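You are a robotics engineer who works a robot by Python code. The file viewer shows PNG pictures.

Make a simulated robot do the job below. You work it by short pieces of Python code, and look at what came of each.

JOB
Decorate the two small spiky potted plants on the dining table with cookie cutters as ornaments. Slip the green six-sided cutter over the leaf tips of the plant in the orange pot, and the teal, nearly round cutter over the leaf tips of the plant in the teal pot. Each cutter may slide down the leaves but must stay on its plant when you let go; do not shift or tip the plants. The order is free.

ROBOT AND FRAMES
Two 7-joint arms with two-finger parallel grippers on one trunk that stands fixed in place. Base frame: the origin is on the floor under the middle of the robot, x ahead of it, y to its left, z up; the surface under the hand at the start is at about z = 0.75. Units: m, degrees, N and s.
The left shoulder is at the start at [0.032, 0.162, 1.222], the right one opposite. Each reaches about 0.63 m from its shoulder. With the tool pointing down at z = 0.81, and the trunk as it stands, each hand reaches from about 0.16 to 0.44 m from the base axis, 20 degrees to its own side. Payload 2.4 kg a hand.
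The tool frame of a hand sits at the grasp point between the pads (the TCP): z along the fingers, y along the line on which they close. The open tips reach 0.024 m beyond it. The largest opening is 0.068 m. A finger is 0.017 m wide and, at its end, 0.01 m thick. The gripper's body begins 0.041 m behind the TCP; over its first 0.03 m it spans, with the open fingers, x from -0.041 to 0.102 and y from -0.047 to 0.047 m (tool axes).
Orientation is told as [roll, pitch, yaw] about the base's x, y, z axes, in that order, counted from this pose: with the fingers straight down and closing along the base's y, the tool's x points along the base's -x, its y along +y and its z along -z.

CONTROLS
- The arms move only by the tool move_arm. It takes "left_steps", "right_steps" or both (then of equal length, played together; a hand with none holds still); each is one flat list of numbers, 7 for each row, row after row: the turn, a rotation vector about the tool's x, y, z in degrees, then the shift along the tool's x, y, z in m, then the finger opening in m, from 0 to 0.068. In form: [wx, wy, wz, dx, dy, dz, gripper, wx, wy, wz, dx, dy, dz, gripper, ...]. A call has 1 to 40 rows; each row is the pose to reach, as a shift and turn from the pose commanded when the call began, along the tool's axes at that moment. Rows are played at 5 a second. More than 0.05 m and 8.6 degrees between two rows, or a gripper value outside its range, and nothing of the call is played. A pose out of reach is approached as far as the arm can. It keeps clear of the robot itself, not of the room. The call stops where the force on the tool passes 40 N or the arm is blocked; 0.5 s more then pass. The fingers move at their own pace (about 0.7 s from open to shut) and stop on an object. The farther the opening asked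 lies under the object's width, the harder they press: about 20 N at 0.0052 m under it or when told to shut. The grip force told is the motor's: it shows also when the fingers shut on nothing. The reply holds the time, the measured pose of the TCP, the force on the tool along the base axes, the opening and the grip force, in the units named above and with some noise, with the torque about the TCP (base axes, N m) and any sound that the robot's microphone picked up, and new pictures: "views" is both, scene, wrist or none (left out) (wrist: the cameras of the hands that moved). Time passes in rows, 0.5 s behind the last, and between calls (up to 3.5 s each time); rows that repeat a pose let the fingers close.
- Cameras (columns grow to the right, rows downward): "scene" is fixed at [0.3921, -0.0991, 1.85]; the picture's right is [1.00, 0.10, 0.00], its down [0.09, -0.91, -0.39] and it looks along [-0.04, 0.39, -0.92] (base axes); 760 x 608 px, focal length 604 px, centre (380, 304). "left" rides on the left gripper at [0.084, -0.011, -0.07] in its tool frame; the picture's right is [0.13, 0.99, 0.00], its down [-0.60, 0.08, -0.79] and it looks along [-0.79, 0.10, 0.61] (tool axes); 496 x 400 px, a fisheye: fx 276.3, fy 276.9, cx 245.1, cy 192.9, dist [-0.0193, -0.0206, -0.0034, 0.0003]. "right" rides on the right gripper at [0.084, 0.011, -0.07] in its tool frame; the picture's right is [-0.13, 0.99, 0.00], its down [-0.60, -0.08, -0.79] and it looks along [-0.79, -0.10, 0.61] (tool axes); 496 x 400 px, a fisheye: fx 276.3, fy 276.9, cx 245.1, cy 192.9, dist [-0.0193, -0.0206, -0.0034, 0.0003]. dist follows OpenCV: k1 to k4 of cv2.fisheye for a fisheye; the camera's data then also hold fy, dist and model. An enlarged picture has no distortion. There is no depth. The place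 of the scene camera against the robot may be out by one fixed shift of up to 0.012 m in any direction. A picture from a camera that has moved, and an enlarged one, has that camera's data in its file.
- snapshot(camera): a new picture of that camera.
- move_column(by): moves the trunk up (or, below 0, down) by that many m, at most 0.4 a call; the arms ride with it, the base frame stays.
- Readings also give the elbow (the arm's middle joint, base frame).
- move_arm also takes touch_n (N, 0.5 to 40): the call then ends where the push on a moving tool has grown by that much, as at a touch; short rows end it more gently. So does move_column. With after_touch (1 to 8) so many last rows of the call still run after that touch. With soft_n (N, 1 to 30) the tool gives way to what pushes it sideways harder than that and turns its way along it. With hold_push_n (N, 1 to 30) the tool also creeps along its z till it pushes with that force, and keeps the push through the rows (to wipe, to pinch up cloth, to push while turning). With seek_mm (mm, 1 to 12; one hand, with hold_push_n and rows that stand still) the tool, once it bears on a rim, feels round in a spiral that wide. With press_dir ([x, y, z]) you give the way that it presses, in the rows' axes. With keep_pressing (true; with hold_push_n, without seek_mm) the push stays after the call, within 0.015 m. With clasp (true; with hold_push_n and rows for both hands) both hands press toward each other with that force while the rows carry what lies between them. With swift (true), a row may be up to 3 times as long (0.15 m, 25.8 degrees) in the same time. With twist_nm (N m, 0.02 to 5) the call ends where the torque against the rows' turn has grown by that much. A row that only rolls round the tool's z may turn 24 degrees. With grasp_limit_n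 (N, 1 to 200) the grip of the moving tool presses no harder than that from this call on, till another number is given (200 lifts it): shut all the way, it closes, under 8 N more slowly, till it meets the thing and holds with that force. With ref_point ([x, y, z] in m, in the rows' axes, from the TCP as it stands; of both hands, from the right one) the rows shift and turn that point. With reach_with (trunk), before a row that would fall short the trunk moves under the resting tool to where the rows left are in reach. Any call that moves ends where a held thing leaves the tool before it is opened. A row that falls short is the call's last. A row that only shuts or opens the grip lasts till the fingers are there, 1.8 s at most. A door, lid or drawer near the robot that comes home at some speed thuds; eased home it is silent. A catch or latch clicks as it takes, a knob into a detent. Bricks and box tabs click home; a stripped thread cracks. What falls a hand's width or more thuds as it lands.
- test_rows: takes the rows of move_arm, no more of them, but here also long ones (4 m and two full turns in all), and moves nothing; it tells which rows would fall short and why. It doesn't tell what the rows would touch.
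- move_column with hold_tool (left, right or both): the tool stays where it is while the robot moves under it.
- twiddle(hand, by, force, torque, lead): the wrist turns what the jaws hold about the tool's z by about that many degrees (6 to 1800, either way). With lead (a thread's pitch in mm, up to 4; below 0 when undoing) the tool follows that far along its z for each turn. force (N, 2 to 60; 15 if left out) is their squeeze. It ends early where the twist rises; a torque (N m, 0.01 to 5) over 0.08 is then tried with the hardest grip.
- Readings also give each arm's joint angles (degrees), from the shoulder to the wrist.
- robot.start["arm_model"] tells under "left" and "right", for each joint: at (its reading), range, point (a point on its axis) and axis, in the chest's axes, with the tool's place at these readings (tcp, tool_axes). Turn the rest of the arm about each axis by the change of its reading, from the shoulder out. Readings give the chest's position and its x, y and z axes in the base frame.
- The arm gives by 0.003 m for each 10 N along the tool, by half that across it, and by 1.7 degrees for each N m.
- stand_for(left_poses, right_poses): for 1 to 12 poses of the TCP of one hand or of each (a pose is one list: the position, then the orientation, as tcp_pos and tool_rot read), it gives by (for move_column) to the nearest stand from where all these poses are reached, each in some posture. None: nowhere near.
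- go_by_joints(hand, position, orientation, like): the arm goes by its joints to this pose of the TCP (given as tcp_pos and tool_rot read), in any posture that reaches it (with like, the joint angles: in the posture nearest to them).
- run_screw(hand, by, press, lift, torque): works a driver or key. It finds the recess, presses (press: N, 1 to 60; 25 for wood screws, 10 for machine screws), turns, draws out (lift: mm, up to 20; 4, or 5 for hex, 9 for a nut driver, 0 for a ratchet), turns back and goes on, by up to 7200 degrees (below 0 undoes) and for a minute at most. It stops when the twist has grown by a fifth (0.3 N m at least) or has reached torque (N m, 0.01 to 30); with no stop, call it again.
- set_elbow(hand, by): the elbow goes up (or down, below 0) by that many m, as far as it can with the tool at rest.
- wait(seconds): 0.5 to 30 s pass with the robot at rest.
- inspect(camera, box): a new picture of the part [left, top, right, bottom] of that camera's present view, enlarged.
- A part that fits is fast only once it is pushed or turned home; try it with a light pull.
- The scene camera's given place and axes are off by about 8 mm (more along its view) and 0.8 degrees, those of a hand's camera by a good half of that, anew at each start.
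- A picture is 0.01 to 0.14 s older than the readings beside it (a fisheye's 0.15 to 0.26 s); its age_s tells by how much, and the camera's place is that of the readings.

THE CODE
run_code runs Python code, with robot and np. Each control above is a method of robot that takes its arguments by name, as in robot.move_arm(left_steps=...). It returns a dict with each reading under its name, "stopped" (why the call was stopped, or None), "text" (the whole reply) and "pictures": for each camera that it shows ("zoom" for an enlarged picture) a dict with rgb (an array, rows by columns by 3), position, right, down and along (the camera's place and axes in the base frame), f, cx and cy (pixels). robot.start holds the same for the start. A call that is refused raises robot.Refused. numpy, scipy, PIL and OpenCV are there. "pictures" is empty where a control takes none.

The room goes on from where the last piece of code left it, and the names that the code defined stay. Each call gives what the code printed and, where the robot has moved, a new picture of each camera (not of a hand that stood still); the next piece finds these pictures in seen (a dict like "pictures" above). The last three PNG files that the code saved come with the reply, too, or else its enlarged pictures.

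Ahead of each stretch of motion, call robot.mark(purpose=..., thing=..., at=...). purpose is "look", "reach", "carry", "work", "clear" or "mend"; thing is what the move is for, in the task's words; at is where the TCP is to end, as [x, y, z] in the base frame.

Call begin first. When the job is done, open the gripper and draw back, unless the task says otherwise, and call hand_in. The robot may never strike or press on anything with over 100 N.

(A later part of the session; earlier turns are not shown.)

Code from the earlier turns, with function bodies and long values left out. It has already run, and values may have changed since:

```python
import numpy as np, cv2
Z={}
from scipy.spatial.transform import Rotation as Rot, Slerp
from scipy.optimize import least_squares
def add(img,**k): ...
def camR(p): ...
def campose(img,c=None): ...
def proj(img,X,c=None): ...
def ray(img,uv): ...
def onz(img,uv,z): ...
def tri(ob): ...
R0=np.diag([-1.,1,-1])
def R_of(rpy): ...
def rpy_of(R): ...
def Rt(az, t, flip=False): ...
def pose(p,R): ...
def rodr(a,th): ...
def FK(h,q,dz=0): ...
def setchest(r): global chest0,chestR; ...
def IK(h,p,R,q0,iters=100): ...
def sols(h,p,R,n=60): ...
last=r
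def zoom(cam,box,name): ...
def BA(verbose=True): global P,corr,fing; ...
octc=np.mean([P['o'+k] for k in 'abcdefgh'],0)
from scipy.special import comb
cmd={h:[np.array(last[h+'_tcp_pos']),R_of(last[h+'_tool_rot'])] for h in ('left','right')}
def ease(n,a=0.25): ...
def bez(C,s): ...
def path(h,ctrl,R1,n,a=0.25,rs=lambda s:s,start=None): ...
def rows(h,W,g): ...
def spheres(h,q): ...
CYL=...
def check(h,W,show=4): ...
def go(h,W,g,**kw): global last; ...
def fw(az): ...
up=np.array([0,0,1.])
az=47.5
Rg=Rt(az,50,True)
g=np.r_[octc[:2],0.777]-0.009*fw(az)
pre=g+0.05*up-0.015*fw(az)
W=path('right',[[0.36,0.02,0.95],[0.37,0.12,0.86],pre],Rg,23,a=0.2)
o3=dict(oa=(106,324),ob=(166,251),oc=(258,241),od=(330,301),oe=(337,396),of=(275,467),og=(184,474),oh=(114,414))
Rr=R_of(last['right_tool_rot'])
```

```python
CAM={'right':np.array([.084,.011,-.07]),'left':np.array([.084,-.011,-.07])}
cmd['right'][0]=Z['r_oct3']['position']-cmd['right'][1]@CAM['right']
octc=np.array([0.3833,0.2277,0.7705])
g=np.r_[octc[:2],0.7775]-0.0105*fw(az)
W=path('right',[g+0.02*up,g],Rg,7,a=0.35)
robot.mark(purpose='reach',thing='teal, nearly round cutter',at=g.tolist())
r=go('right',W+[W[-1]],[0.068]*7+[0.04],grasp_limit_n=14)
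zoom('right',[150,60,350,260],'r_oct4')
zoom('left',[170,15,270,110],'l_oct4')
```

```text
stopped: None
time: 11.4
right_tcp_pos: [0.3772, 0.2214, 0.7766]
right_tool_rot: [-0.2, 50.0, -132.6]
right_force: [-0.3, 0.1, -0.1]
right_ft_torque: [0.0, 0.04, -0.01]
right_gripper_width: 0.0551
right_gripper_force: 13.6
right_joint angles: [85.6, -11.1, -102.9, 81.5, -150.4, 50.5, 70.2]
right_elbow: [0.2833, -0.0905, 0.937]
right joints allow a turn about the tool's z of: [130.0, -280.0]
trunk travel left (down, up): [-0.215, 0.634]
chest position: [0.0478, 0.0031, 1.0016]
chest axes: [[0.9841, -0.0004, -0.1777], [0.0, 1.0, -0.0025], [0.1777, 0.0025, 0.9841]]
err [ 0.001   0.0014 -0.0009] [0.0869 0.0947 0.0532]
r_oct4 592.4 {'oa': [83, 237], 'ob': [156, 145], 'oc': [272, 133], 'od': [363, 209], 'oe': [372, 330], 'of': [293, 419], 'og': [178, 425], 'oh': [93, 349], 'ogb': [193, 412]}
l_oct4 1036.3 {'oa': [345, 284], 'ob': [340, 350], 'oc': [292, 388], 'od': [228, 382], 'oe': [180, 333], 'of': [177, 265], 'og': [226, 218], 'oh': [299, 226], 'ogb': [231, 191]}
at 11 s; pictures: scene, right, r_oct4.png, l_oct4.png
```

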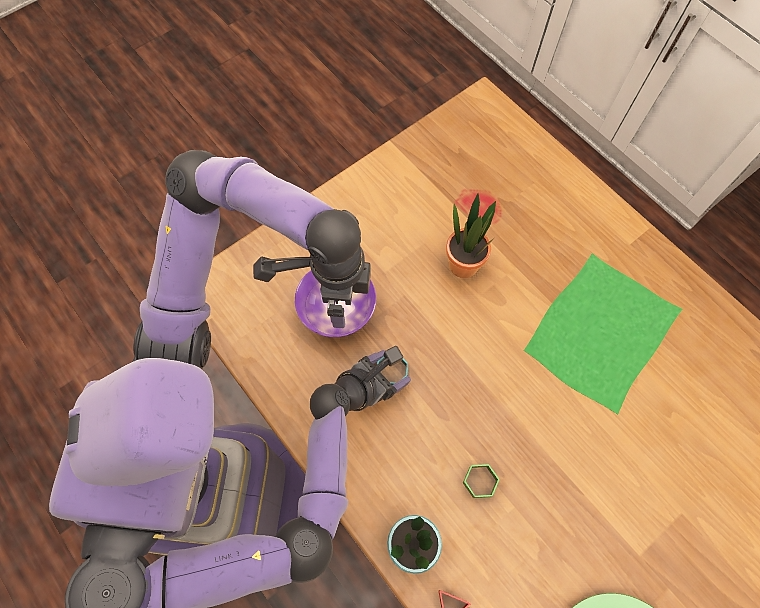

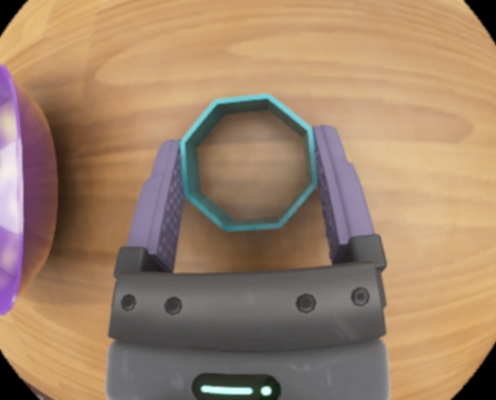

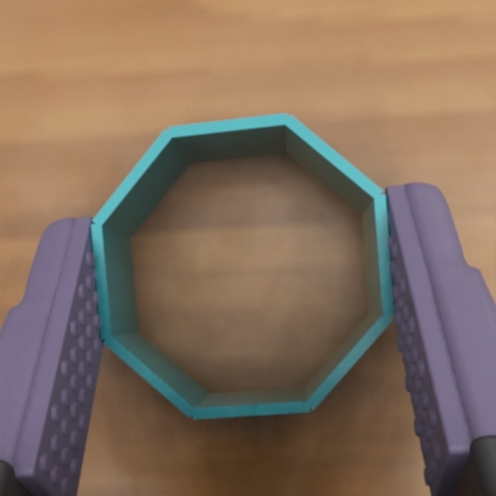

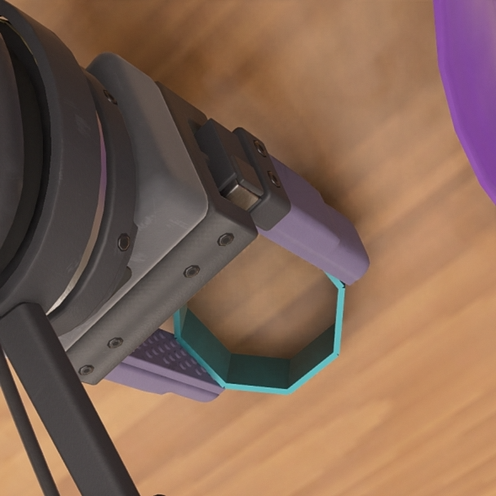

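```python
o4=[(97,225),(167,133),(286,120),(379,196),(387,317),(310,407),(194,413),(106,338)]
def tool_from_cam(img):
    h='right' if img[0]=='r' else 'left'; R=cmd[h][1]; return Z[img]['position']-R@CAM[h],R
def fitring(img,uvs,rad,z0):
    n=len(uvs); Q=np.array([onz(img,uv,z0) for uv in uvs]); c=Q.mean(0); a0=np.arctan2(*(Q[0]-c)[[1,0]])
    an=a0-np.arange(n)*2*np.pi/n; M=rad*np.c_[np.cos(an),np.sin(an),0*an]
    s=least_squares(lambda x:(proj(img,x[:3]+Rot.from_rotvec(x[3:]).apply(M))-uvs).ravel(),np.r_[c,0,0,0])
    print('ring',s.x[:3],np.degrees(s.x[3:]),np.degrees(a0+s.x[5]),np.abs(s.fun).max())
    return s.x[:3],s.x[:3]+Rot.from_rotvec(s.x[3:]).apply(M)
c,V=fitring('r_oct4',o4,0.0292,0.77); tp,tR=tool_from_cam('r_oct4'); ringT=tR.T@(c-tp); print(tp,ringT,c-tp)
tec=np.array([0.4468,-0.0632])
above=np.r_[tec-(Rg@ringT)[:2],0.99]
W=path('right',[g+[0,-0.01,0.12],[0.39,0.09,1.02],above+[-0.01,0.04,0.015],above],Rg,17,a=0.3)
check('right',W,2)
```

```text
ring [0.3869 0.2272 0.7703] [ 0.7597 -0.0224 -0.0065] 115.62905330202356 1.4987199821053423
[0.3786 0.22   0.7764] [0.0024 0.0012 0.0123] [ 0.0083  0.0072 -0.0061]
0 [0.3762 0.2196 0.7815] [  86.  -11. -103.   81. -149.   51.   70.] 0.0 [ 0.2843 -0.0907  0.9385]
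2 [0.3767 0.2135 0.8129] [  91.   -9. -100.   87. -145.   54.   69.] 0.0 [ 0.2912 -0.0993  0.9577]
4 [0.38   0.1875 0.8726] [  99.   -2.  -94.   97. -135.   58.   66.] 0.0 [ 0.3007 -0.1279  0.995 ]
6 [0.3888 0.1351 0.9352] [ 108.   11.  -88.  107. -123.   61.   59.] 0.0 [ 0.2999 -0.1808  1.0326]
8 [0.4019 0.0717 0.9769] [ 112.   25.  -83.  112. -110.   60.   48.] 0.0 [ 0.284  -0.2396  1.0507]
10 [0.4173 0.0085 0.996 ] [ 113.   38.  -80.  113. -100.   59.   35.] 0.0 [ 0.2599 -0.2891  1.0497]
12 [ 0.4307 -0.0417  0.9967] [111.  47. -79. 112. -93.  58.  22.] 0.0 [ 0.2384 -0.3201  1.04  ]
14 [ 0.437  -0.0646  0.992 ] [110.  51. -78. 111. -90.  57.  16.] 0.0 [ 0.2284 -0.332   1.0337]
16 [ 0.4385 -0.0704  0.99  ] [109.  52. -78. 110. -89.  57.  15.] 0.0 [ 0.2257 -0.3349  1.0318]
{'other': (0.052, 'cam', 4), 'teal': (0.025, 'fing', 16), 'orange': (0.203, 'fing', 0), 'bowl': (0.033, 'fing', 0), 'table': (0.01, 'fing', 0)} step 0.042 0.0
every row is in reach
at 11 s; pictures: scene
```

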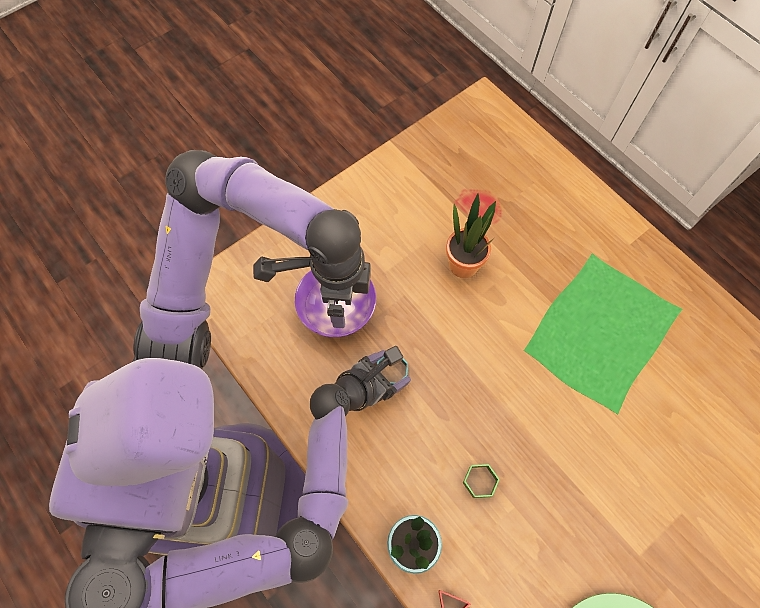

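```python
robot.mark(purpose='carry',thing='teal cutter over the leaf tips of the plant in the teal pot',at=[float(above[0]),float(above[1]),0.925])
r=go('right',W,0.04)
zoom('right',[160,75,340,255],'r_te3')
zoom('left',[0,100,90,250],'l_te3')
zoom('scene',[360,495,480,605],'s_te3')
```

```text
stopped: None
time: 15.8
right_tcp_pos: [0.4377, -0.0697, 0.9876]
right_tool_rot: [-0.3, 50.0, -132.6]
right_force: [0.0, -0.1, 0.0]
right_ft_torque: [0.03, 0.03, 0.02]
right_gripper_width: 0.0551
right_gripper_force: 13.2
right_joint angles: [110.2, 52.9, -79.2, 111.7, -89.4, 56.4, 15.7]
right_elbow: [0.229, -0.3364, 1.033]
right joints allow a turn about the tool's z of: [150.0, -180.0]
trunk travel left (down, up): [-0.215, 0.634]
chest position: [0.0479, 0.001, 1.0024]
chest axes: [[0.9841, -0.0001, -0.1777], [0.0, 1.0, -0.0005], [0.1777, 0.0004, 0.9841]]
err [-0.0008  0.0007 -0.0024] [0.1304 0.1421 0.1298]
r_te3 680.7 {'hE': [296, 5], 'hF': [233, 3], 'hFb': [237, 20], 'L1': [178, 186], 'L5': [222, 428], 'L7': [392, 318], 'L6': [307, 337], 'L2': [254, 177], 'L3': [313, 203], 'L4': [194, 305]}
l_te3 582.5 {'L1': [233, 210], 'L7': [85, 225], 'L6': [22, 255], 'L2': [166, 271], 'L3': [142, 273], 'L4': [109, 194]}
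s_te3 3336.1 {'hE': [684, 9], 'L1': [381, 119], 'L5': [220, 331], 'L7': [415, 408], 'L6': [358, 341], 'L2': [439, 201], 'L3': [454, 264], 'L4': [300, 224]}
at 16 s; pictures: scene, right, r_te3.png, l_te3.png, s_te3.png
```

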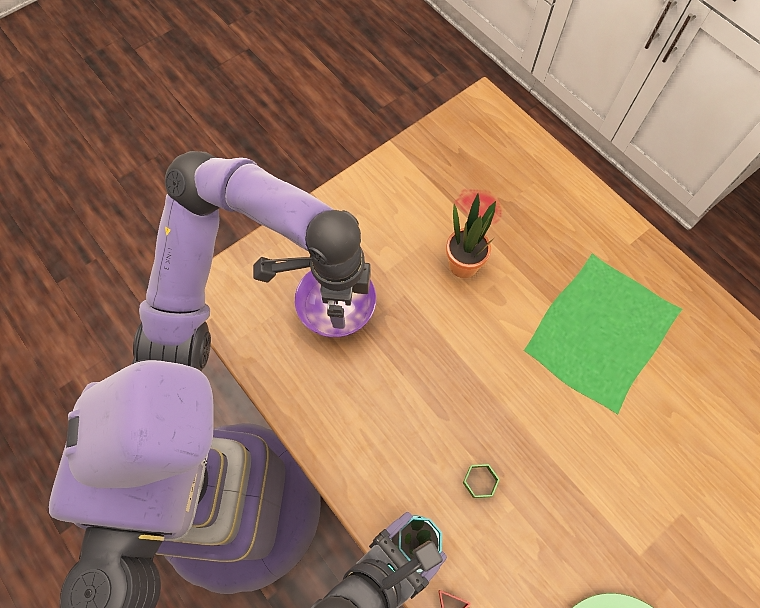

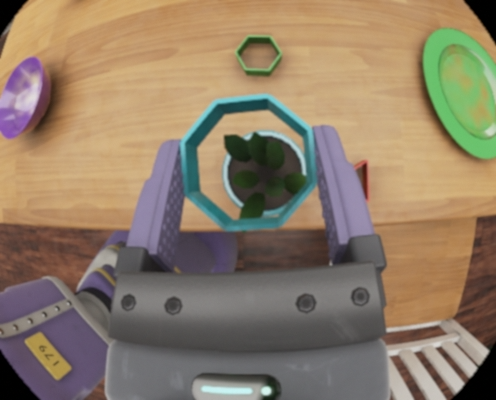

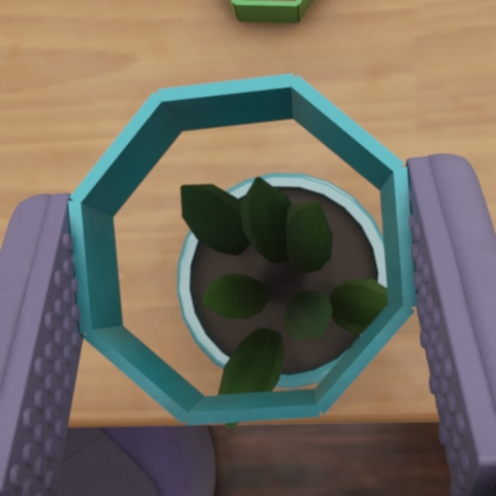

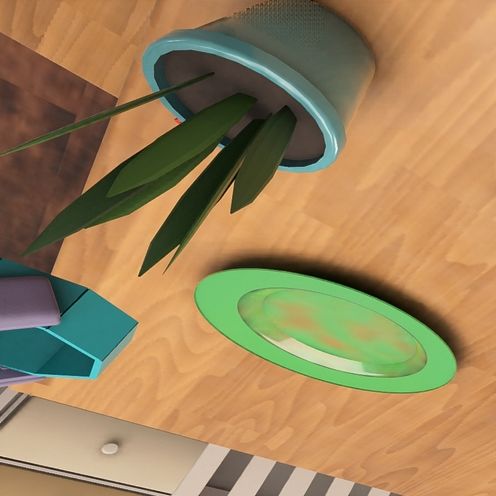

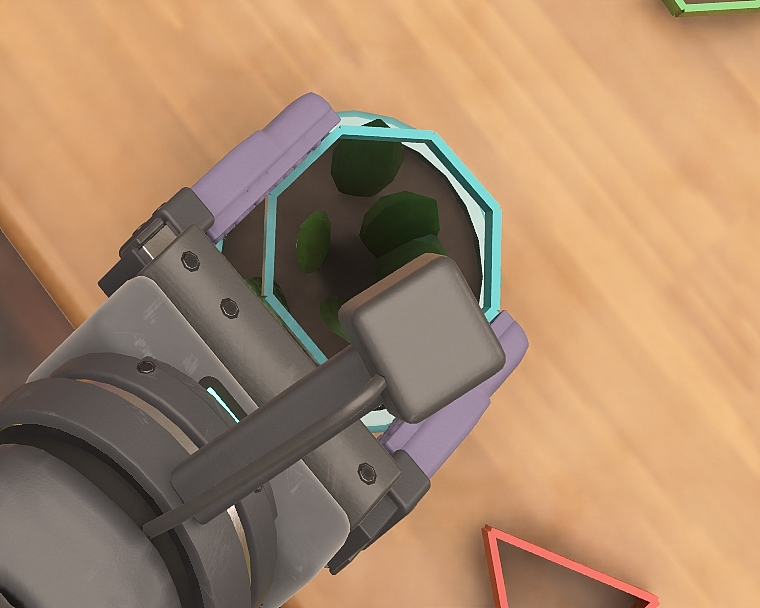

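```python
c,V=fitring('r_te3',[(76,202),(160,95),(295,79),(402,168),(411,307),(321,411),(190,419),(87,333)],0.0292,0.983)
tips=dict(L1=(182,185),L2=(258,177),L3=(318,204),L4=(201,305),L5=(229,426),L6=(312,336))
for n,uv in tips.items():
    d=onz('r_te3',uv,P[n][2])-c; print(n,d,np.hypot(*d[:2]))
cs=np.mean([onz('s_te3',uv,c[2]) for uv in [(341,129),(434,134),(497,210),(493,310),(270,295),(274,196)]][0:0] or [onz('s_te3',uv,c[2]) for uv in [(497,210),(493,310),(270,295),(274,196)]],0)
print(cs)
for n in ['L1','L2','L3','L4','L5','L6','L7']: d=P[n]-cs; print(n,d,np.hypot(*d[:2]))
```

```text
ring [ 0.4474 -0.0638  0.9815] [ 1.3393 -0.024  -0.2525] 115.4829590245701 1.6049699716299415
L1 [ 0.001   0.0348 -0.0795] 0.03478672246797446
L2 [ 0.0148  0.0151 -0.0497] 0.02113930922361039
L3 [ 0.0198  0.0004 -0.0506] 0.019784103341493935
L4 [-0.0183  0.0059 -0.064 ] 0.019224943903400397
L5 [-0.0359 -0.0211 -0.0617] 0.04164447196832006
L6 [-0.0033 -0.0195 -0.0379] 0.019774516204675244
[ 0.4455 -0.0626  0.9815]
L1 [ 0.0018  0.0342 -0.0795] 0.034246724588965057
L2 [ 0.016   0.0146 -0.0497] 0.02165223114124525
L3 [ 0.021   0.0002 -0.0506] 0.020986374307811192
L4 [-0.0177  0.006  -0.064 ] 0.018658180443132437
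L5 [-0.0357 -0.0212 -0.0617] 0.041522305564329676
L6 [-0.0022 -0.02   -0.0379] 0.020143729999553835
L7 [ 0.0152 -0.034  -0.0714] 0.03721436813145746
at 16 s; pictures: none, as the robot has not moved
```

```python
low=cmd['right'][0]+[0.0005,0.0006,-0.065]
W=path('right',[low],Rg,13,a=0.2)
robot.mark(purpose='carry',thing='teal cutter over the leaf tips of the plant in the teal pot',at=low.tolist())
r=go('right',W,0.04,touch_n=3)
zoom('right',[160,75,340,255],'r_te4')
zoom('left',[0,70,90,220],'l_te4')
zoom('scene',[360,495,480,605],'s_te4')
```

```text
stopped: None
time: 19.3
right_tcp_pos: [0.4404, -0.07, 0.9226]
right_tool_rot: [-0.3, 50.0, -132.6]
right_force: [-0.6, 0.4, 0.8]
right_ft_torque: [-0.01, 0.0, 0.02]
right_gripper_width: 0.0551
right_gripper_force: 12.9
right_joint angles: [100.7, 54.9, -83.0, 115.7, -100.1, 48.0, 18.0]
right_elbow: [0.2235, -0.3454, 1.0052]
right joints allow a turn about the tool's z of: [150.0, -190.0]
trunk travel left (down, up): [-0.215, 0.634]
chest position: [0.0479, 0.0009, 1.0024]
chest axes: [[0.9841, -0.0001, -0.1777], [0.0, 1.0, -0.0004], [0.1777, 0.0004, 0.9841]]
err [ 0.0014 -0.0002 -0.0024] [0.1304 0.1421 0.1298]
r_te4 680.7 {'L1': [108, 137], 'L7': [428, 335], 'L6': [296, 372], 'L2': [209, 106], 'L3': [306, 149], 'L4': [123, 314]}
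l_te4 542.8 {'L1': [265, 320], 'L5': [39, 269], 'L7': [127, 335], 'L6': [68, 362], 'L2': [203, 377], 'L3': [180, 379], 'L4': [149, 305]}
s_te4 3336.1 {'hE': [684, 9], 'L1': [381, 119], 'L5': [220, 331], 'L7': [415, 408], 'L6': [358, 341], 'L2': [439, 201], 'L3': [454, 264], 'L4': [300, 224]}
at 19 s; pictures: scene, right, r_te4.png, l_te4.png, s_te4.png
```

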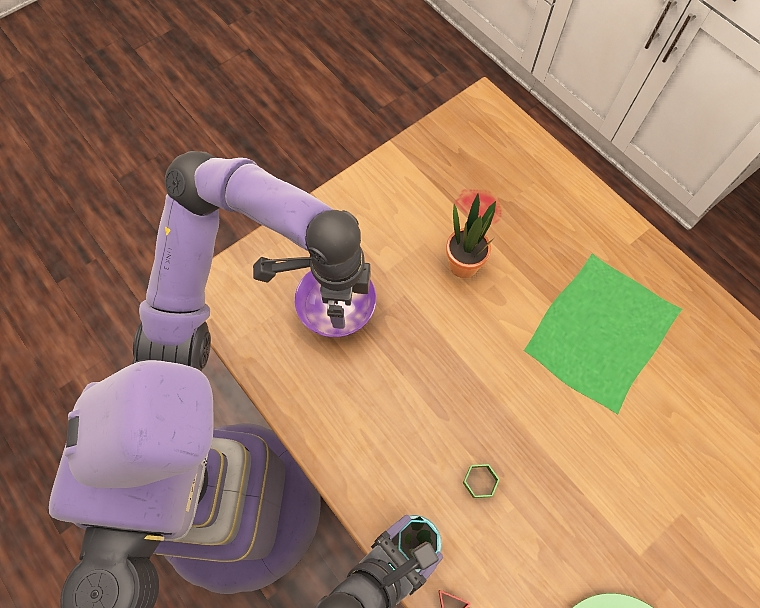

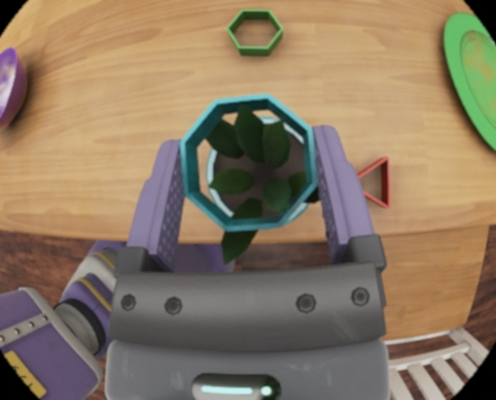

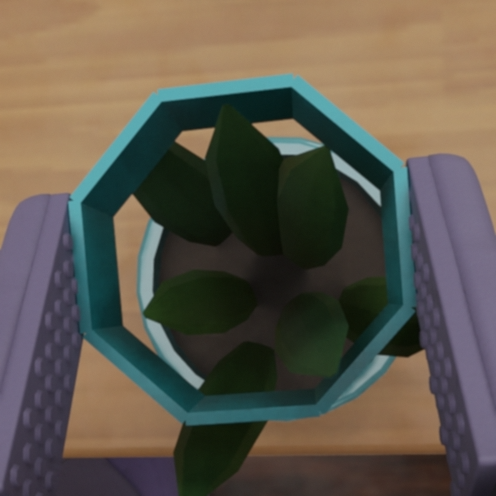

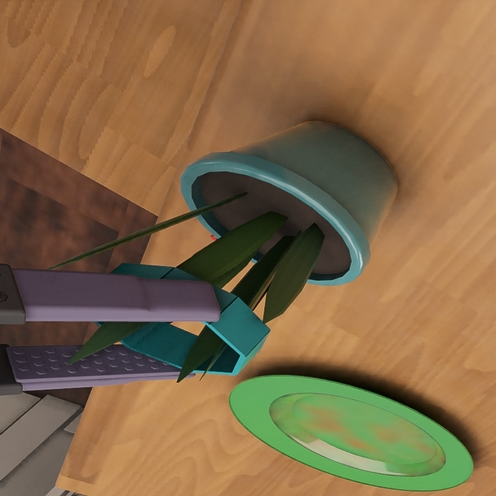

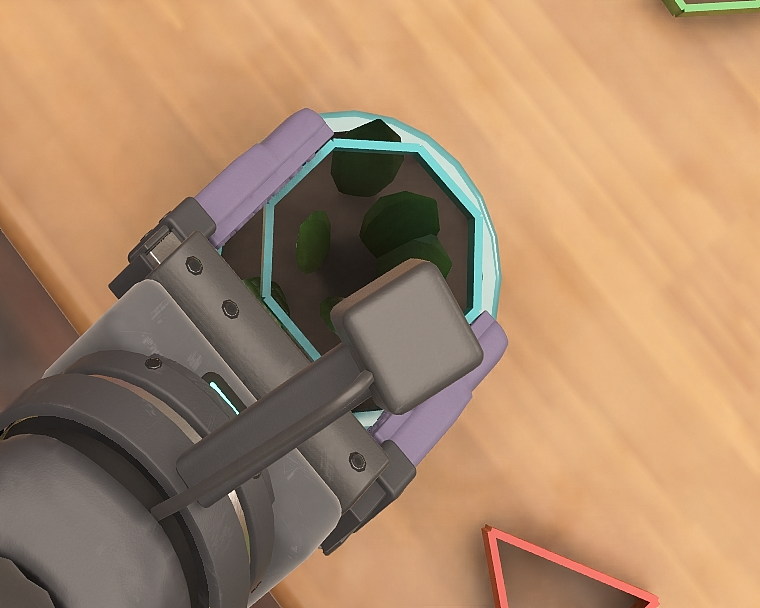

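```python
park=np.array([0.39,-0.17,1.03])
W=[tuple(cmd['right'])]*2+path('right',[low+[0,0,0.06],low+[0,-0.005,0.11],park],Rg,11,a=0.3)
check('right',W,2)
```

```text
0 [ 0.439  -0.0698  0.925 ] [ 101.   54.  -83.  115. -100.   48.   18.] 0.0 [ 0.2235 -0.3422  1.0046]
2 [ 0.439  -0.0698  0.9285] [ 101.   54.  -83.  115. -100.   49.   18.] 0.0 [ 0.2236 -0.342   1.0061]
4 [ 0.4387 -0.0707  0.9556] [105.  54. -81. 113. -95.  52.  17.] 0.0 [ 0.2245 -0.3404  1.0173]
6 [ 0.435  -0.0797  0.994 ] [110.  54. -78. 111. -88.  58.  14.] 0.0 [ 0.2208 -0.3417  1.0323]
8 [ 0.4226 -0.1055  1.0204] [113.  58. -75. 111. -81.  62.   9.] 0.0 [ 0.2039 -0.3541  1.0387]
10 [ 0.4007 -0.1492  1.0302] [114.  68. -72. 113. -74.  66.   2.] 0.0 [ 0.1698 -0.3761  1.0336]
12 [ 0.39 -0.17  1.03] [113.  73. -71. 114. -71.  67.  -2.] 0.0001 [ 0.1518 -0.3849  1.0292]
{'other': (0.225, 'upper', 12), 'teal': (-0.012, 'fing', 0), 'orange': (0.45, 'fing', 3), 'bowl': (0.336, 'fing', 1), 'table': (0.153, 'fing', 0)} step 0.026 0
every row is in reach
at 19 s; pictures: scene
```

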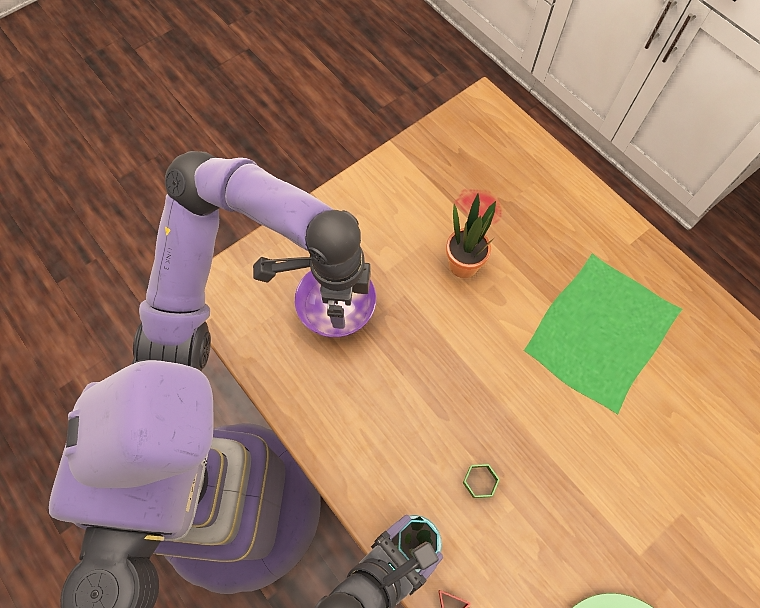

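```python
robot.mark(purpose='clear',thing='teal cutter on the plant in the teal pot',at=park.tolist())
r=go('right',W,0.068)
zoom('left',[0,70,90,190],'l_te5')
zoom('scene',[360,495,480,605],'s_te5')
```

```text
stopped: None
time: 22.5
right_tcp_pos: [0.3897, -0.1691, 1.0295]
right_tool_rot: [0.1, 50.4, -132.2]
right_force: [-0.6, 0.2, -0.1]
right_ft_torque: [0.02, 0.02, 0.0]
right_gripper_width: 0.0679
right_gripper_force: 0.1
right_joint angles: [112.9, 74.0, -70.3, 115.2, -70.6, 66.6, -1.5]
right_elbow: [0.1476, -0.3817, 1.0246]
right joints allow a turn about the tool's z of: [170.0, -170.0]
trunk travel left (down, up): [-0.215, 0.634]
chest position: [0.0477, 0.0, 1.0014]
chest axes: [[0.9842, 0.0, -0.177], [0.0, 1.0, 0.0001], [0.177, -0.0001, 0.9842]]
err [-0.0003  0.0009 -0.0005] [ 0.2525 -0.3168  0.2232]
l_te5 551.0 {'L1': [263, 363], 'L5': [33, 310], 'L7': [123, 377], 'L6': [63, 405], 'L2': [200, 420], 'L3': [177, 423], 'L4': [145, 347]}
s_te5 3336.1 {'hE': [684, 9], 'L1': [381, 119], 'L5': [220, 331], 'L7': [415, 408], 'L6': [358, 341], 'L2': [439, 201], 'L3': [454, 264], 'L4': [300, 224]}
at 23 s; pictures: scene, right, l_te5.png, s_te5.png
```

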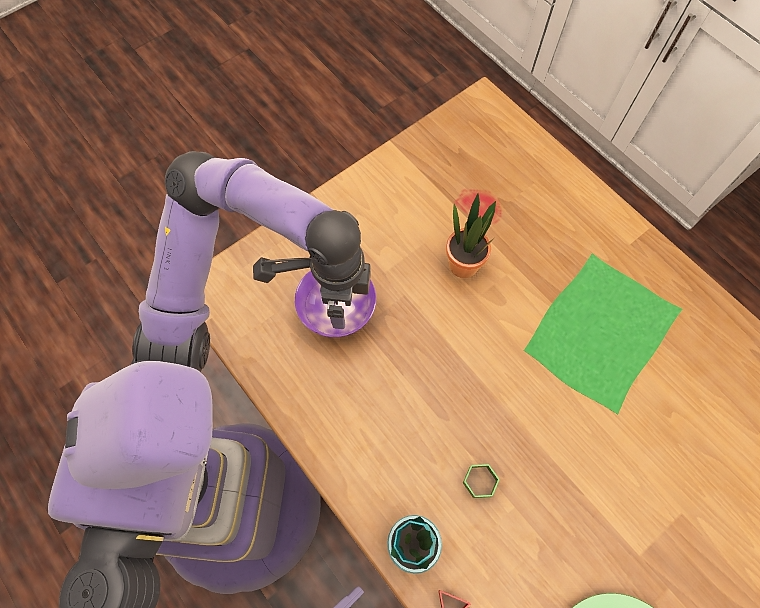

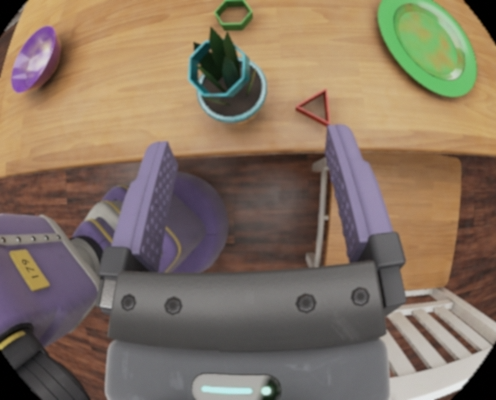

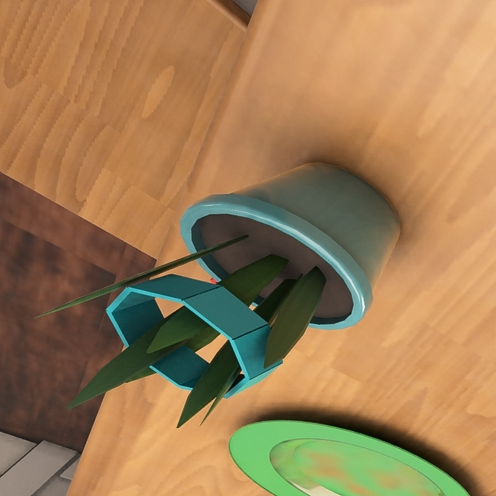

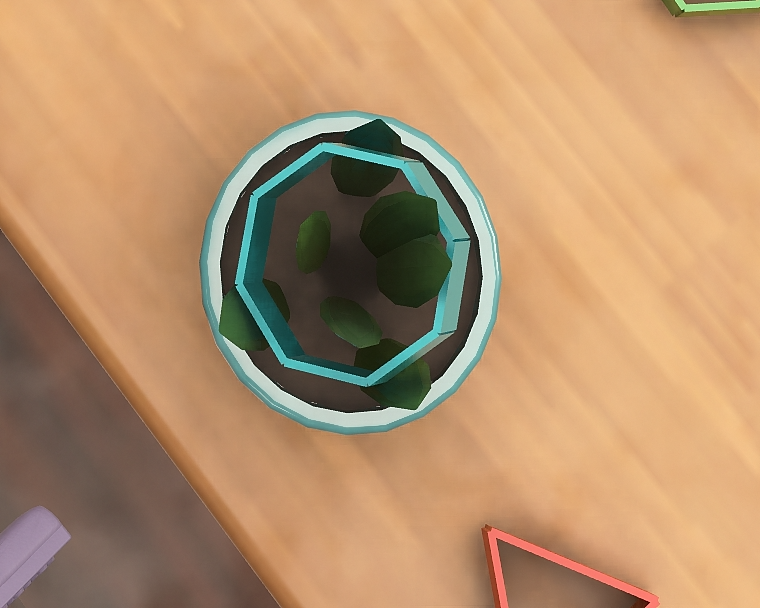

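```python
hexc=np.mean([P['h'+k] for k in 'ABCDEF'],0); print(hexc, last['left_joint angles'],last['left_tcp_pos'],last['left_tool_rot'])
cmd['left']=[np.array(last['left_tcp_pos']),R_of(last['left_tool_rot'])]
for a in (8.9,-51.1):
    print('az',a); sols('left',np.r_[hexc[:2],0.7775]-0.0105*fw(a),Rt(a,50,True),80)
def rotpath(h,ctrl,yaw1,az1,t1,n,a=0.2):
    p0,Ra=cmd[h]; W=[]
    for s in ease(n,a):
        R=Rot.from_rotvec(-np.radians(t1*s)*fw(az1+90)).as_matrix()@Rot.from_euler('z',yaw1*s,degrees=True).as_matrix()@R0
        W.append((bez([p0]+ctrl,s),R))
    return W
for a in (8.9,-51.1):
    gl=np.r_[hexc[:2],0.7775]-0.0105*fw(a); prel=gl+0.05*up-0.015*fw(a)
    for y in (a+180,a-180):
        print('---',a,y); W=rotpath('left',[[0.45,0.15,0.98],prel],y,a,50,30); check('left',W+[(gl,W[-1][1])],6)
```

```text
[0.5541 0.0474 0.7713] [3.1, 128.1, 31.4, 103.0, 132.3, -99.1, 29.9] [0.3039, 0.2522, 1.0391] [0.0, 0.1, 0.1]
az 8.9
   [ 113.   -1. -146.   75.   53.  -44.  -61.] elbow [0.3    0.1423 1.0325] margin 1
   [ 104.    9. -127.   75.   44.  -54.  -73.] elbow [0.3025 0.1759 1.001 ] margin 20
   [  92.   15. -107.   75.   33.  -63.  -86.] elbow [0.297  0.1965 0.9601] margin 38
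   [  75.   15.  -79.   75.   18.  -71. -104.] elbow [0.2801 0.1993 0.9045] margin 38
   [  57.    6.  -47.   75.   -2.  -74. -126.] elbow [0.2504 0.1679 0.8492] margin 29
   [  44.  -22.   -4.   75.  -33.  -63. -161.] elbow [0.2069 0.0693 0.8296] margin 1
   [ 113.    0. -145.   75. -128.   44.  118.] elbow [0.3005 0.1455 1.0303] margin 2
   [  88.   16.  -99.   75. -151.   65.   89.] elbow [0.2933 0.2    0.9446] margin 13
   [  74.   15.  -77.   75. -163.   71.   75.] elbow [0.2788 0.1986 0.9014] margin 1
   [ 48.  -6. -26.  75. 163.  71.  37.] elbow [0.2275 0.1258 0.8276] margin 1
   [ 44. -22.  -4.  75. 148.  63.  20.] elbow [0.2072 0.0706 0.8292] margin 1
az -51.1
   [ 108.   18. -144.   62. -154.  -19.   86.] elbow [0.2956 0.2185 1.0097] margin 3
   [ 101.   24. -126.   62.  163.  -18.  116.] elbow [0.2899 0.2378 0.9887] margin 1
   [  91.   28. -104.   62.  123.  -25.  140.] elbow [0.2815 0.2509 0.9586] margin 32
   [ 82.  29. -86.  62. 104. -32. 147.] elbow [0.2744 0.253  0.9334] margin 25
   [ 70.  26. -61.  62.  84. -44. 148.] elbow [0.2643 0.2436 0.8984] margin 24
   [ 56. -12.  20.  62.  21. -79. 119.] elbow [0.25   0.1203 0.8539] margin 11
   [ 63. -22.  43.  62.   3. -82. 106.] elbow [0.2559 0.0872 0.8762] margin 1
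   [108. -19. 146.  62. -67. -56.  64.] elbow [0.2944 0.0978 1.0116] margin 1
   [ 108.   17. -146.   62.   31.   19.  -97.] elbow [0.2962 0.2155 1.0121] margin 1
   [ 104.   22. -132.   62.   -3.   17.  -74.] elbow [0.2919 0.2325 0.996 ] margin 15
   [  90.   28. -103.   62.  -59.   25.  -39.] elbow [0.2809 0.2514 0.9565] margin 44
   [ 72.  26. -64.  62. -94.  43. -32.] elbow [0.2655 0.2455 0.9025] margin 49
   [  63.   20.  -42.   62. -110.   54.  -35.] elbow [0.2574 0.2265 0.8749] margin 43
   [  57.   11.  -22.   62. -125.   64.  -41.] elbow [0.2514 0.1975 0.855 ] margin 34
   [  54.   -2.    2.   62. -144.   74.  -52.] elbow [0.2484 0.1525 0.8468] margin 20
   [  57.  -14.   25.   62. -163.   80.  -64.] elbow [0.251  0.1119 0.8578] margin 1
   [ 106.  -22.  137.   62.  120.   60. -113.] elbow [0.2916 0.087  1.002 ] margin 1
--- 8.9 188.9
0 [0.3049 0.2515 1.0387] [  2. 128.  31. 102. 132. -99.  30.] 0.0001 [0.1064 0.339  1.1541]
6 [0.3507 0.218  1.0168] [ -3. 138.  28. 104. 132. -80.  62.] 0.0 [0.1265 0.3104 1.1759]
12 [0.414  0.1663 0.9736] [-17. 146.  35. 105. 118. -61. 125.] 0.0001 [0.1764 0.2811 1.1732]
18 [0.4688 0.114  0.9188] [-65. 142.  93. 104.  66. -89. 171.] 0.0886 [0.2596 0.2867 1.054 ]
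24 [0.5147 0.0619 0.8533] [ -65.  146.  113.  128.  -18. -114.  171.] 0.5109 [0.2643 0.2738 1.0642]
30 [0.5437 0.0458 0.7775] [ -65.  146.   28.  101. -145.   67. -171.] 0.3584 [0.2666 0.2836 1.0305]
{'other': (0.131, 'cam', 19), 'teal': (0.063, 'cam', 17), 'orange': (0.118, 'cam', 30), 'bowl': (0.036, 'cam', 30), 'table': (-0.012, 'fing', 30)} step 0.052 8.1
left hand would fall short: row 18, 19, 20, 21, 22, 23, 24, 25, 26, 27, 28, 29, 30, 31 (row 18: joint 2, 7 at its end (1 is at the shoulder); short by 0.019 m and 9.0 degrees; another posture of the arm reaches the last pose; with reach_with the robot looks for a place from which the rows are in reach)
--- 8.9 -171.1
0 [0.3049 0.2515 1.0387] [  2. 128.  32. 102. 132. -99.  29.] 0.0001 [0.1066 0.3394 1.1537]
6 [0.3507 0.218  1.0168] [ -9. 132.  39. 104. 125. -86.   8.] 0.0 [0.1375 0.3277 1.1548]
12 [0.414  0.1663 0.9736] [-24. 140.  46. 105. 110. -69. -21.] 0.0 [0.1866 0.2999 1.1507]
18 [0.4688 0.114  0.9188] [-48. 146.  62. 103.  80. -67. -43.] 0.0001 [0.2481 0.2747 1.1006]
24 [0.5147 0.0619 0.8533] [-65. 146.  68.  96.  51. -68. -70.] 0.0936 [0.2696 0.2738 1.0448]
30 [0.5437 0.0458 0.7775] [-65. 146.  56.  89.  37. -61. -67.] 0.1927 [0.2694 0.2759 1.0399]
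{'other': (0.17, 'fore', 20), 'teal': (0.071, 'wrist', 20), 'orange': (0.173, 'fing', 30), 'bowl': (0.16, 'fore', 30), 'table': (0.093, 'fing', 30)} step 0.052 7.4
left hand would fall short: row 22, 23, 24, 25, 26, 27, 28, 29, 30, 31 (row 22: joint 1, 2 at its end (1 is at the shoulder); short by 0.016 m and 6.0 degrees; another posture of the arm reaches the last pose; with reach_with the robot looks for a place from which the rows are in reach)
--- -51.1 128.9
0 [0.3049 0.2515 1.0387] [  2. 128.  31. 102. 132. -99.  29.] 0.0001 [0.1065 0.3392 1.1539]
6 [0.351  0.2187 1.0168] [ -6. 134.  31. 100. 136. -83.  49.] 0.0 [0.1318 0.3235 1.1617]
12 [0.4156 0.1704 0.9736] [-18. 141.  29.  96. 143. -59.  77.] 0.0 [0.1749 0.3003 1.1593]
18 [0.4729 0.1246 0.9188] [-35. 146.  33.  91. 149. -37. 103.] 0.0001 [0.2238 0.2821 1.1295]
24 [0.5223 0.0817 0.8533] [-62. 146.  52.  80. 138. -24. 133.] 0.0011 [0.2669 0.2768 1.049 ]
30 [0.5475 0.0556 0.7775] [-65. 146.  52.  70. 163. -14. 116.] 0.1294 [0.2692 0.2769 1.0382]
{'other': (0.188, 'cam', 18), 'teal': (0.07, 'fing', 24), 'orange': (0.169, 'fore', 30), 'bowl': (0.155, 'fore', 29), 'table': (0.073, 'fing', 25)} step 0.052 5.8
left hand would fall short: row 27, 28, 29, 30, 31 (row 27: joint 1, 2 at its end (1 is at the shoulder); short by 0.008 m and 3.0 degrees; another posture of the arm reaches the last pose; with reach_with the robot looks for a place from which the rows are in reach)
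--- -51.1 -231.1
0 [0.3049 0.2515 1.0387] [  2. 128.  32. 102. 132. -99.  28.] 0.0001 [0.1068 0.3396 1.1534]
6 [0.351  0.2187 1.0168] [-12. 128.  42. 100. 130. -88.  -6.] 0.0 [0.1414 0.3375 1.1414]
12 [0.4156 0.1704 0.9736] [-33. 130.  54.  96. 124. -70. -60.] 0.0 [0.1882 0.3303 1.1138]
18 [0.4729 0.1246 0.9188] [ -53.  134.   64.   91.  116.  -52. -118.] 0.0 [0.2299 0.317  1.0717]
24 [0.5223 0.0817 0.8533] [ -65.  140.   71.   81.  115.  -32. -171.] 0.0699 [0.258  0.2933 1.043 ]
30 [0.5475 0.0556 0.7775] [ -65.  139.   84.   84.  111.  -25. -171.] 0.2605 [0.2531 0.2987 1.0478]
{'other': (0.2, 'fing', 30), 'teal': (0.069, 'fing', 23), 'orange': (0.138, 'cam', 13), 'bowl': (0.172, 'upper', 22), 'table': (0.087, 'fing', 22)} step 0.052 9.9
left hand would fall short: row 22, 25, 26, 27, 28, 29, 30, 31 (row 22: joint 1, 2 at its end (1 is at the shoulder); short by 0.013 m and 254.0 degrees; another posture of the arm reaches the last pose; with reach_with the robot looks for a place from which the rows are in reach)
at 23 s; pictures: scene
```

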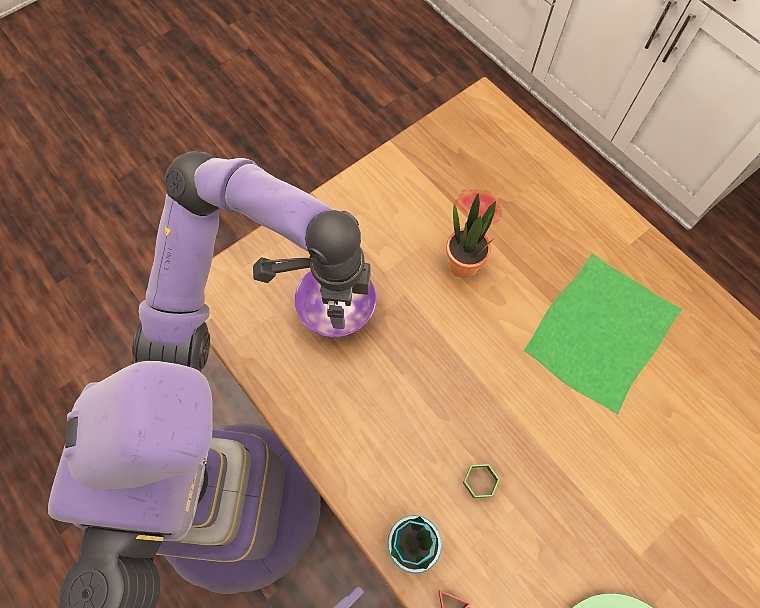

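```python
azl=8.9; Rl=Rt(azl,50,True); gl=np.r_[hexc[:2],0.7775]-0.0105*fw(azl); prel=gl+0.05*up-0.015*fw(azl)
q0=np.array(last['left_joint angles'])
def jeval(q1,pr=False):
    Q=[q0+(q1-q0)*s for s in np.linspace(0,1,13)]; T=np.array([FK('left',q)[0] for q in Q])
    u=T[-1]-T[0]; tt=np.clip((T-T[0])@u/(u@u),0,1); dev=np.linalg.norm(T-T[0]-np.outer(tt,u),axis=1).max()
    L=np.linalg.norm(np.diff(T,axis=0),axis=1).sum()+np.linalg.norm(prel-T[-1]); sink=min(T[0,2],T[-1,2])-T[:,2].min()
    cl={n:9 for n in CYL}
    for q in Q:
        for c,rr,nm in spheres('left',q):
            for n,(x,y,ra,z) in CYL.items(): cl[n]=min(cl[n],np.hypot(max(0,np.hypot(c[0]-x,c[1]-y)-ra),max(0,c[2]-z))-rr)
    if pr: print(T)
    return L,dev,sink,np.array(list(cl.values()))
res=[]
for p in ([.40,.18,.95],[.42,.16,.90],[.45,.13,.92],[.45,.13,.87],[.48,.10,.88],[.50,.075,.86],list(prel),[.45,.13,.98]):
    for t,a in ((50,8.9),(35,8.9),(25,30),(35,30),(15,50)):
        for seed in ([70,30,-50,100,25,-90,-110],[90,35,-80,100,45,-80,-90],[110,30,-105,100,55,-70,-70]):
            q1,e=IK('left',np.array(p),Rt(a,t,True),seed)
            if e<2e-4: res.append((jeval(q1),p,t,a,q1))
res.sort(key=lambda r:r[0][0])
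for (L,dev,sink,cl),p,t,a,q1 in res:
    if cl.min()>0.045 and dev<0.2: print(np.round([L,dev,sink],3),np.round(cl,3),np.round(p,3),t,a,np.round(q1))
```

```text
[0.565 0.118 0.03 ] [0.152 0.116 0.075 0.132] [0.4  0.18 0.95] 35 8.9 [ 132.   59. -104.  125.   77.  -82. -105.]
[0.565 0.133 0.02 ] [0.129 0.115 0.046 0.091] [0.42 0.16 0.9 ] 35 8.9 [ 124.   53. -109.  123.   67.  -76.  -98.]
[0.565 0.129 0.024] [0.123 0.122 0.056 0.095] [0.42 0.16 0.9 ] 25 30 [ 122.   45. -105.  111.   79.  -87.  -85.]
[0.566 0.128 0.024] [0.126 0.125 0.058 0.099] [0.42 0.16 0.9 ] 15 50 [ 119.   41. -101.  100.   90.  -93.  -73.]
[0.567 0.123 0.029] [0.152 0.11  0.076 0.133] [0.4  0.18 0.95] 35 8.9 [ 104.   59.  -72.  125.   70.  -96. -109.]
[0.571 0.118 0.035] [0.153 0.12  0.082 0.134] [0.4  0.18 0.95] 25 30 [ 129.   50. -102.  114.   87.  -94.  -89.]
[0.574 0.136 0.033] [0.096 0.106 0.059 0.099] [0.45 0.13 0.92] 35 8.9 [ 124.   43. -106.  112.   72.  -76. -100.]
[0.575 0.118 0.036] [0.159 0.123 0.083 0.136] [0.4  0.18 0.95] 15 50 [ 126.   46.  -99.  102.   95. -100.  -76.]
[0.576 0.129 0.034] [0.152 0.106 0.073 0.131] [0.4  0.18 0.95] 35 8.9 [  79.   48.  -40.  125.   59. -114. -118.]
[0.578 0.137 0.03 ] [0.121 0.131 0.045 0.087] [0.42 0.16 0.9 ] 35 30 [ 122.   45. -107.  118.   69.  -89.  -77.]
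[0.581 0.124 0.041] [0.152 0.13  0.073 0.127] [0.4  0.18 0.95] 35 30 [ 130.   51. -103.  121.   77.  -94.  -83.]
[0.582 0.136 0.039] [0.093 0.115 0.066 0.102] [0.45 0.13 0.92] 25 30 [ 122.   35. -103.   98.   83.  -88.  -88.]
[0.583 0.128 0.036] [0.153 0.111 0.076 0.133] [0.4  0.18 0.95] 25 30 [ 104.   49.  -70.  114.   76. -111.  -92.]
[0.583 0.137 0.039] [0.152 0.121 0.066 0.124] [0.4  0.18 0.95] 50 8.9 [  71.   52.  -39.  137.   44. -108. -116.]
[0.586 0.135 0.036] [0.152 0.125 0.067 0.125] [0.4  0.18 0.95] 50 8.9 [ 102.   63.  -75.  137.   53.  -92. -102.]
[0.586 0.13  0.037] [0.153 0.11  0.075 0.132] [0.4  0.18 0.95] 25 30 [ 100.   48.  -65.  114.   73. -114.  -93.]
[0.586 0.127 0.037] [0.159 0.113 0.081 0.135] [0.4  0.18 0.95] 15 50 [ 108.   45.  -74.  102.   85. -114.  -76.]
[0.586 0.127 0.037] [0.159 0.113 0.081 0.135] [0.4  0.18 0.95] 15 50 [ 108.   45.  -74.  102.   85. -114.  -76.]
[0.588 0.143 0.027] [0.126 0.111 0.048 0.096] [0.42 0.16 0.9 ] 15 50 [  96.   40.  -71.  100.   75. -111.  -76.]
[0.59  0.138 0.041] [0.1   0.105 0.058 0.098] [0.45 0.13 0.92] 15 50 [ 119.   31. -100.   85.   92.  -95.  -77.]
[0.59  0.133 0.039] [0.152 0.128 0.062 0.12 ] [0.4  0.18 0.95] 50 8.9 [ 132.   63. -108.  137.   57.  -80.  -94.]
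[0.592 0.154 0.038] [0.055 0.105 0.047 0.063] [0.48 0.1  0.88] 25 30 [ 115.   25. -105.   87.   79.  -83.  -88.]
[0.592 0.149 0.036] [0.096 0.093 0.046 0.096] [0.45 0.13 0.92] 35 8.9 [ 101.   44.  -78.  112.   62.  -93. -107.]
[0.592 0.142 0.045] [0.088 0.123 0.059 0.094] [0.45 0.13 0.92] 35 30 [ 122.   35. -105.  106.   73.  -89.  -80.]
[0.592 0.146 0.028] [0.126 0.109 0.047 0.095] [0.42 0.16 0.9 ] 15 50 [  93.   39.  -66.  100.   72. -114.  -77.]
[0.593 0.134 0.042] [0.152 0.121 0.069 0.126] [0.4  0.18 0.95] 35 30 [ 104.   50.  -72.  121.   67. -111.  -88.]
[0.596 0.136 0.042] [0.152 0.119 0.068 0.126] [0.4  0.18 0.95] 35 30 [  99.   49.  -67.  121.   65. -114.  -90.]
[0.603 0.124 0.056] [0.102 0.099 0.09  0.138] [0.45 0.13 0.98] 35 8.9 [ 130.   42. -101.  106.   81.  -82. -107.]
[0.607 0.153 0.043] [0.093 0.094 0.049 0.096] [0.45 0.13 0.92] 25 30 [ 101.   35.  -75.   98.   68. -105.  -93.]
[0.617 0.156 0.045] [0.1   0.096 0.054 0.094] [0.45 0.13 0.92] 15 50 [ 101.   29.  -72.   85.   73. -112.  -80.]
[0.621 0.136 0.065] [0.103 0.11  0.076 0.127] [0.45 0.13 0.98] 50 8.9 [ 131.   45. -105.  118.   63.  -80.  -94.]
[0.621 0.128 0.064] [0.109 0.105 0.09  0.139] [0.45 0.13 0.98] 25 30 [129.  33. -99.  92.  89. -94. -94.]
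[0.621 0.158 0.046] [0.1   0.094 0.053 0.093] [0.45 0.13 0.92] 15 50 [  99.   29.  -68.   85.   71. -114.  -80.]
[0.622 0.136 0.06 ] [0.102 0.089 0.08  0.133] [0.45 0.13 0.98] 35 8.9 [ 109.   41.  -73.  106.   69.  -99. -111.]
[0.626 0.132 0.069] [0.108 0.113 0.086 0.132] [0.45 0.13 0.98] 35 30 [ 129.   34. -101.  100.   80.  -94.  -87.]
[0.635 0.145 0.067] [0.103 0.101 0.069 0.124] [0.45 0.13 0.98] 50 8.9 [ 107.   45.  -76.  118.   54.  -95. -104.]
[0.637 0.134 0.069] [0.119 0.104 0.078 0.126] [0.45 0.13 0.98] 15 50 [ 126.   28.  -97.   77.   96. -102.  -83.]
[0.645 0.148 0.069] [0.102 0.079 0.069 0.126] [0.45 0.13 0.98] 35 8.9 [  91.   33.  -49.  106.   54. -114. -120.]
[0.645 0.144 0.07 ] [0.109 0.087 0.08  0.132] [0.45 0.13 0.98] 25 30 [ 110.   32.  -72.   92.   73. -111.  -97.]
[0.65  0.146 0.071] [0.109 0.084 0.078 0.131] [0.45 0.13 0.98] 25 30 [ 107.   31.  -68.   92.   70. -114.  -98.]
[0.651 0.148 0.075] [0.108 0.096 0.072 0.125] [0.45 0.13 0.98] 35 30 [ 109.   33.  -74.  100.   64. -111.  -93.]
[0.655 0.146 0.073] [0.118 0.091 0.079 0.126] [0.45 0.13 0.98] 15 50 [ 113.   27.  -76.   77.   82. -114.  -83.]
[0.655 0.146 0.073] [0.118 0.091 0.079 0.126] [0.45 0.13 0.98] 15 50 [ 113.   27.  -76.   77.   82. -114.  -83.]
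[0.657 0.158 0.077] [0.103 0.092 0.058 0.115] [0.45 0.13 0.98] 50 8.9 [  83.   34.  -46.  118.   38. -111. -120.]
[0.657 0.151 0.077] [0.108 0.093 0.069 0.123] [0.45 0.13 0.98] 35 30 [ 105.   32.  -69.  100.   61. -114.  -95.]
at 23 s; pictures: none, as the robot has not moved
```

```python
pm=np.array([0.405,0.175,0.95]); Rm=Rt(azl,35,True)
q1,e=IK('left',pm,Rm,[124,57,-97,123,74,-85,-105]); print(q1,jeval(q1))
robot.mark(purpose='reach',thing='green six-sided cutter',at=gl.tolist())
r=robot.go_by_joints(hand='left',position=pm.tolist(),orientation=rpy_of(Rm).tolist(),like=q1.tolist()); last=r; setchest(r); print(r['stopped'],r['text'])
cmd['left']=[pm.copy(),Rm.copy()]
W=path('left',[[0.49,0.075,0.885],prel],Rl,9,a=0.3)
check('left',W+[(gl,Rl)],2)
```

```text
[ 124.675    58.2677  -96.4214  123.8387   75.2579  -85.2765 -105.4742] (np.float64(0.5667457548781485), np.float64(0.11982227805684403), np.float64(0.031067392908354585), array([0.1459, 0.1122, 0.0741, 0.1312]))
None time: 26.5
left_tcp_pos: [0.4061, 0.1747, 0.9492]
left_tool_rot: [-0.2, 35.1, -171.3]
left_force: [-0.5, 0.2, -0.2]
left_ft_torque: [0.01, 0.0, 0.0]
left_gripper_width: 0.0679
left_gripper_force: 0.1
left_joint angles: [126.1, 58.4, -97.2, 125.1, 75.7, -85.4, -104.7]
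left_elbow: [0.1965, 0.352, 1.0611]
right_tcp_pos: [0.3903, -0.17, 1.0276]
right_tool_rot: [0.0, 50.3, -132.3]
right_force: [-0.2, -0.2, -0.2]
right_ft_torque: [-0.01, 0.01, 0.03]
right_gripper_width: 0.0679
right_gripper_force: 0.0
right_joint angles: [112.8, 74.1, -69.8, 115.2, -70.5, 66.9, -1.5]
right_elbow: [0.1478, -0.3862, 1.0251]
trunk travel left (down, up): [-0.215, 0.634]
chest position: [0.0476, -0.0008, 1.0007]
chest axes: [[0.984, 0.0001, -0.178], [0.0, 1.0, 0.0004], [0.178, -0.0004, 0.984]]
0 [0.4099 0.1692 0.9462] [ 125.   57.  -98.  123.   74.  -84. -104.] 0.0 [0.2026 0.345  1.0599]
2 [0.4465 0.1271 0.9163] [ 119.   45. -101.  116.   64.  -80.  -97.] 0.0 [0.2424 0.3089 1.0543]
4 [0.488  0.0822 0.8773] [ 111.   31. -104.  103.   53.  -75.  -90.] 0.0 [0.2775 0.2609 1.0345]
6 [0.5192 0.0518 0.8411] [ 104.   21. -107.   91.   44.  -70.  -86.] 0.0 [0.2945 0.2215 1.0091]
8 [0.5289 0.0434 0.8275] [ 102.   18. -108.   86.   40.  -69.  -85.] 0.0001 [0.2978 0.2086 0.9987]
9 [0.5437 0.0458 0.7775] [  95.   14. -111.   75.   35.  -61.  -84.] 0.0001 [0.2985 0.1937 0.9683]
{'other': (0.135, 'fore', 6), 'teal': (0.005, 'wrist', 8), 'orange': (0.214, 'fing', 0), 'bowl': (0.126, 'upper', 9), 'table': (0.006, 'fing', 9)} step 0.052 2.4
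every row is in reach
at 26 s; pictures: scene, left
```

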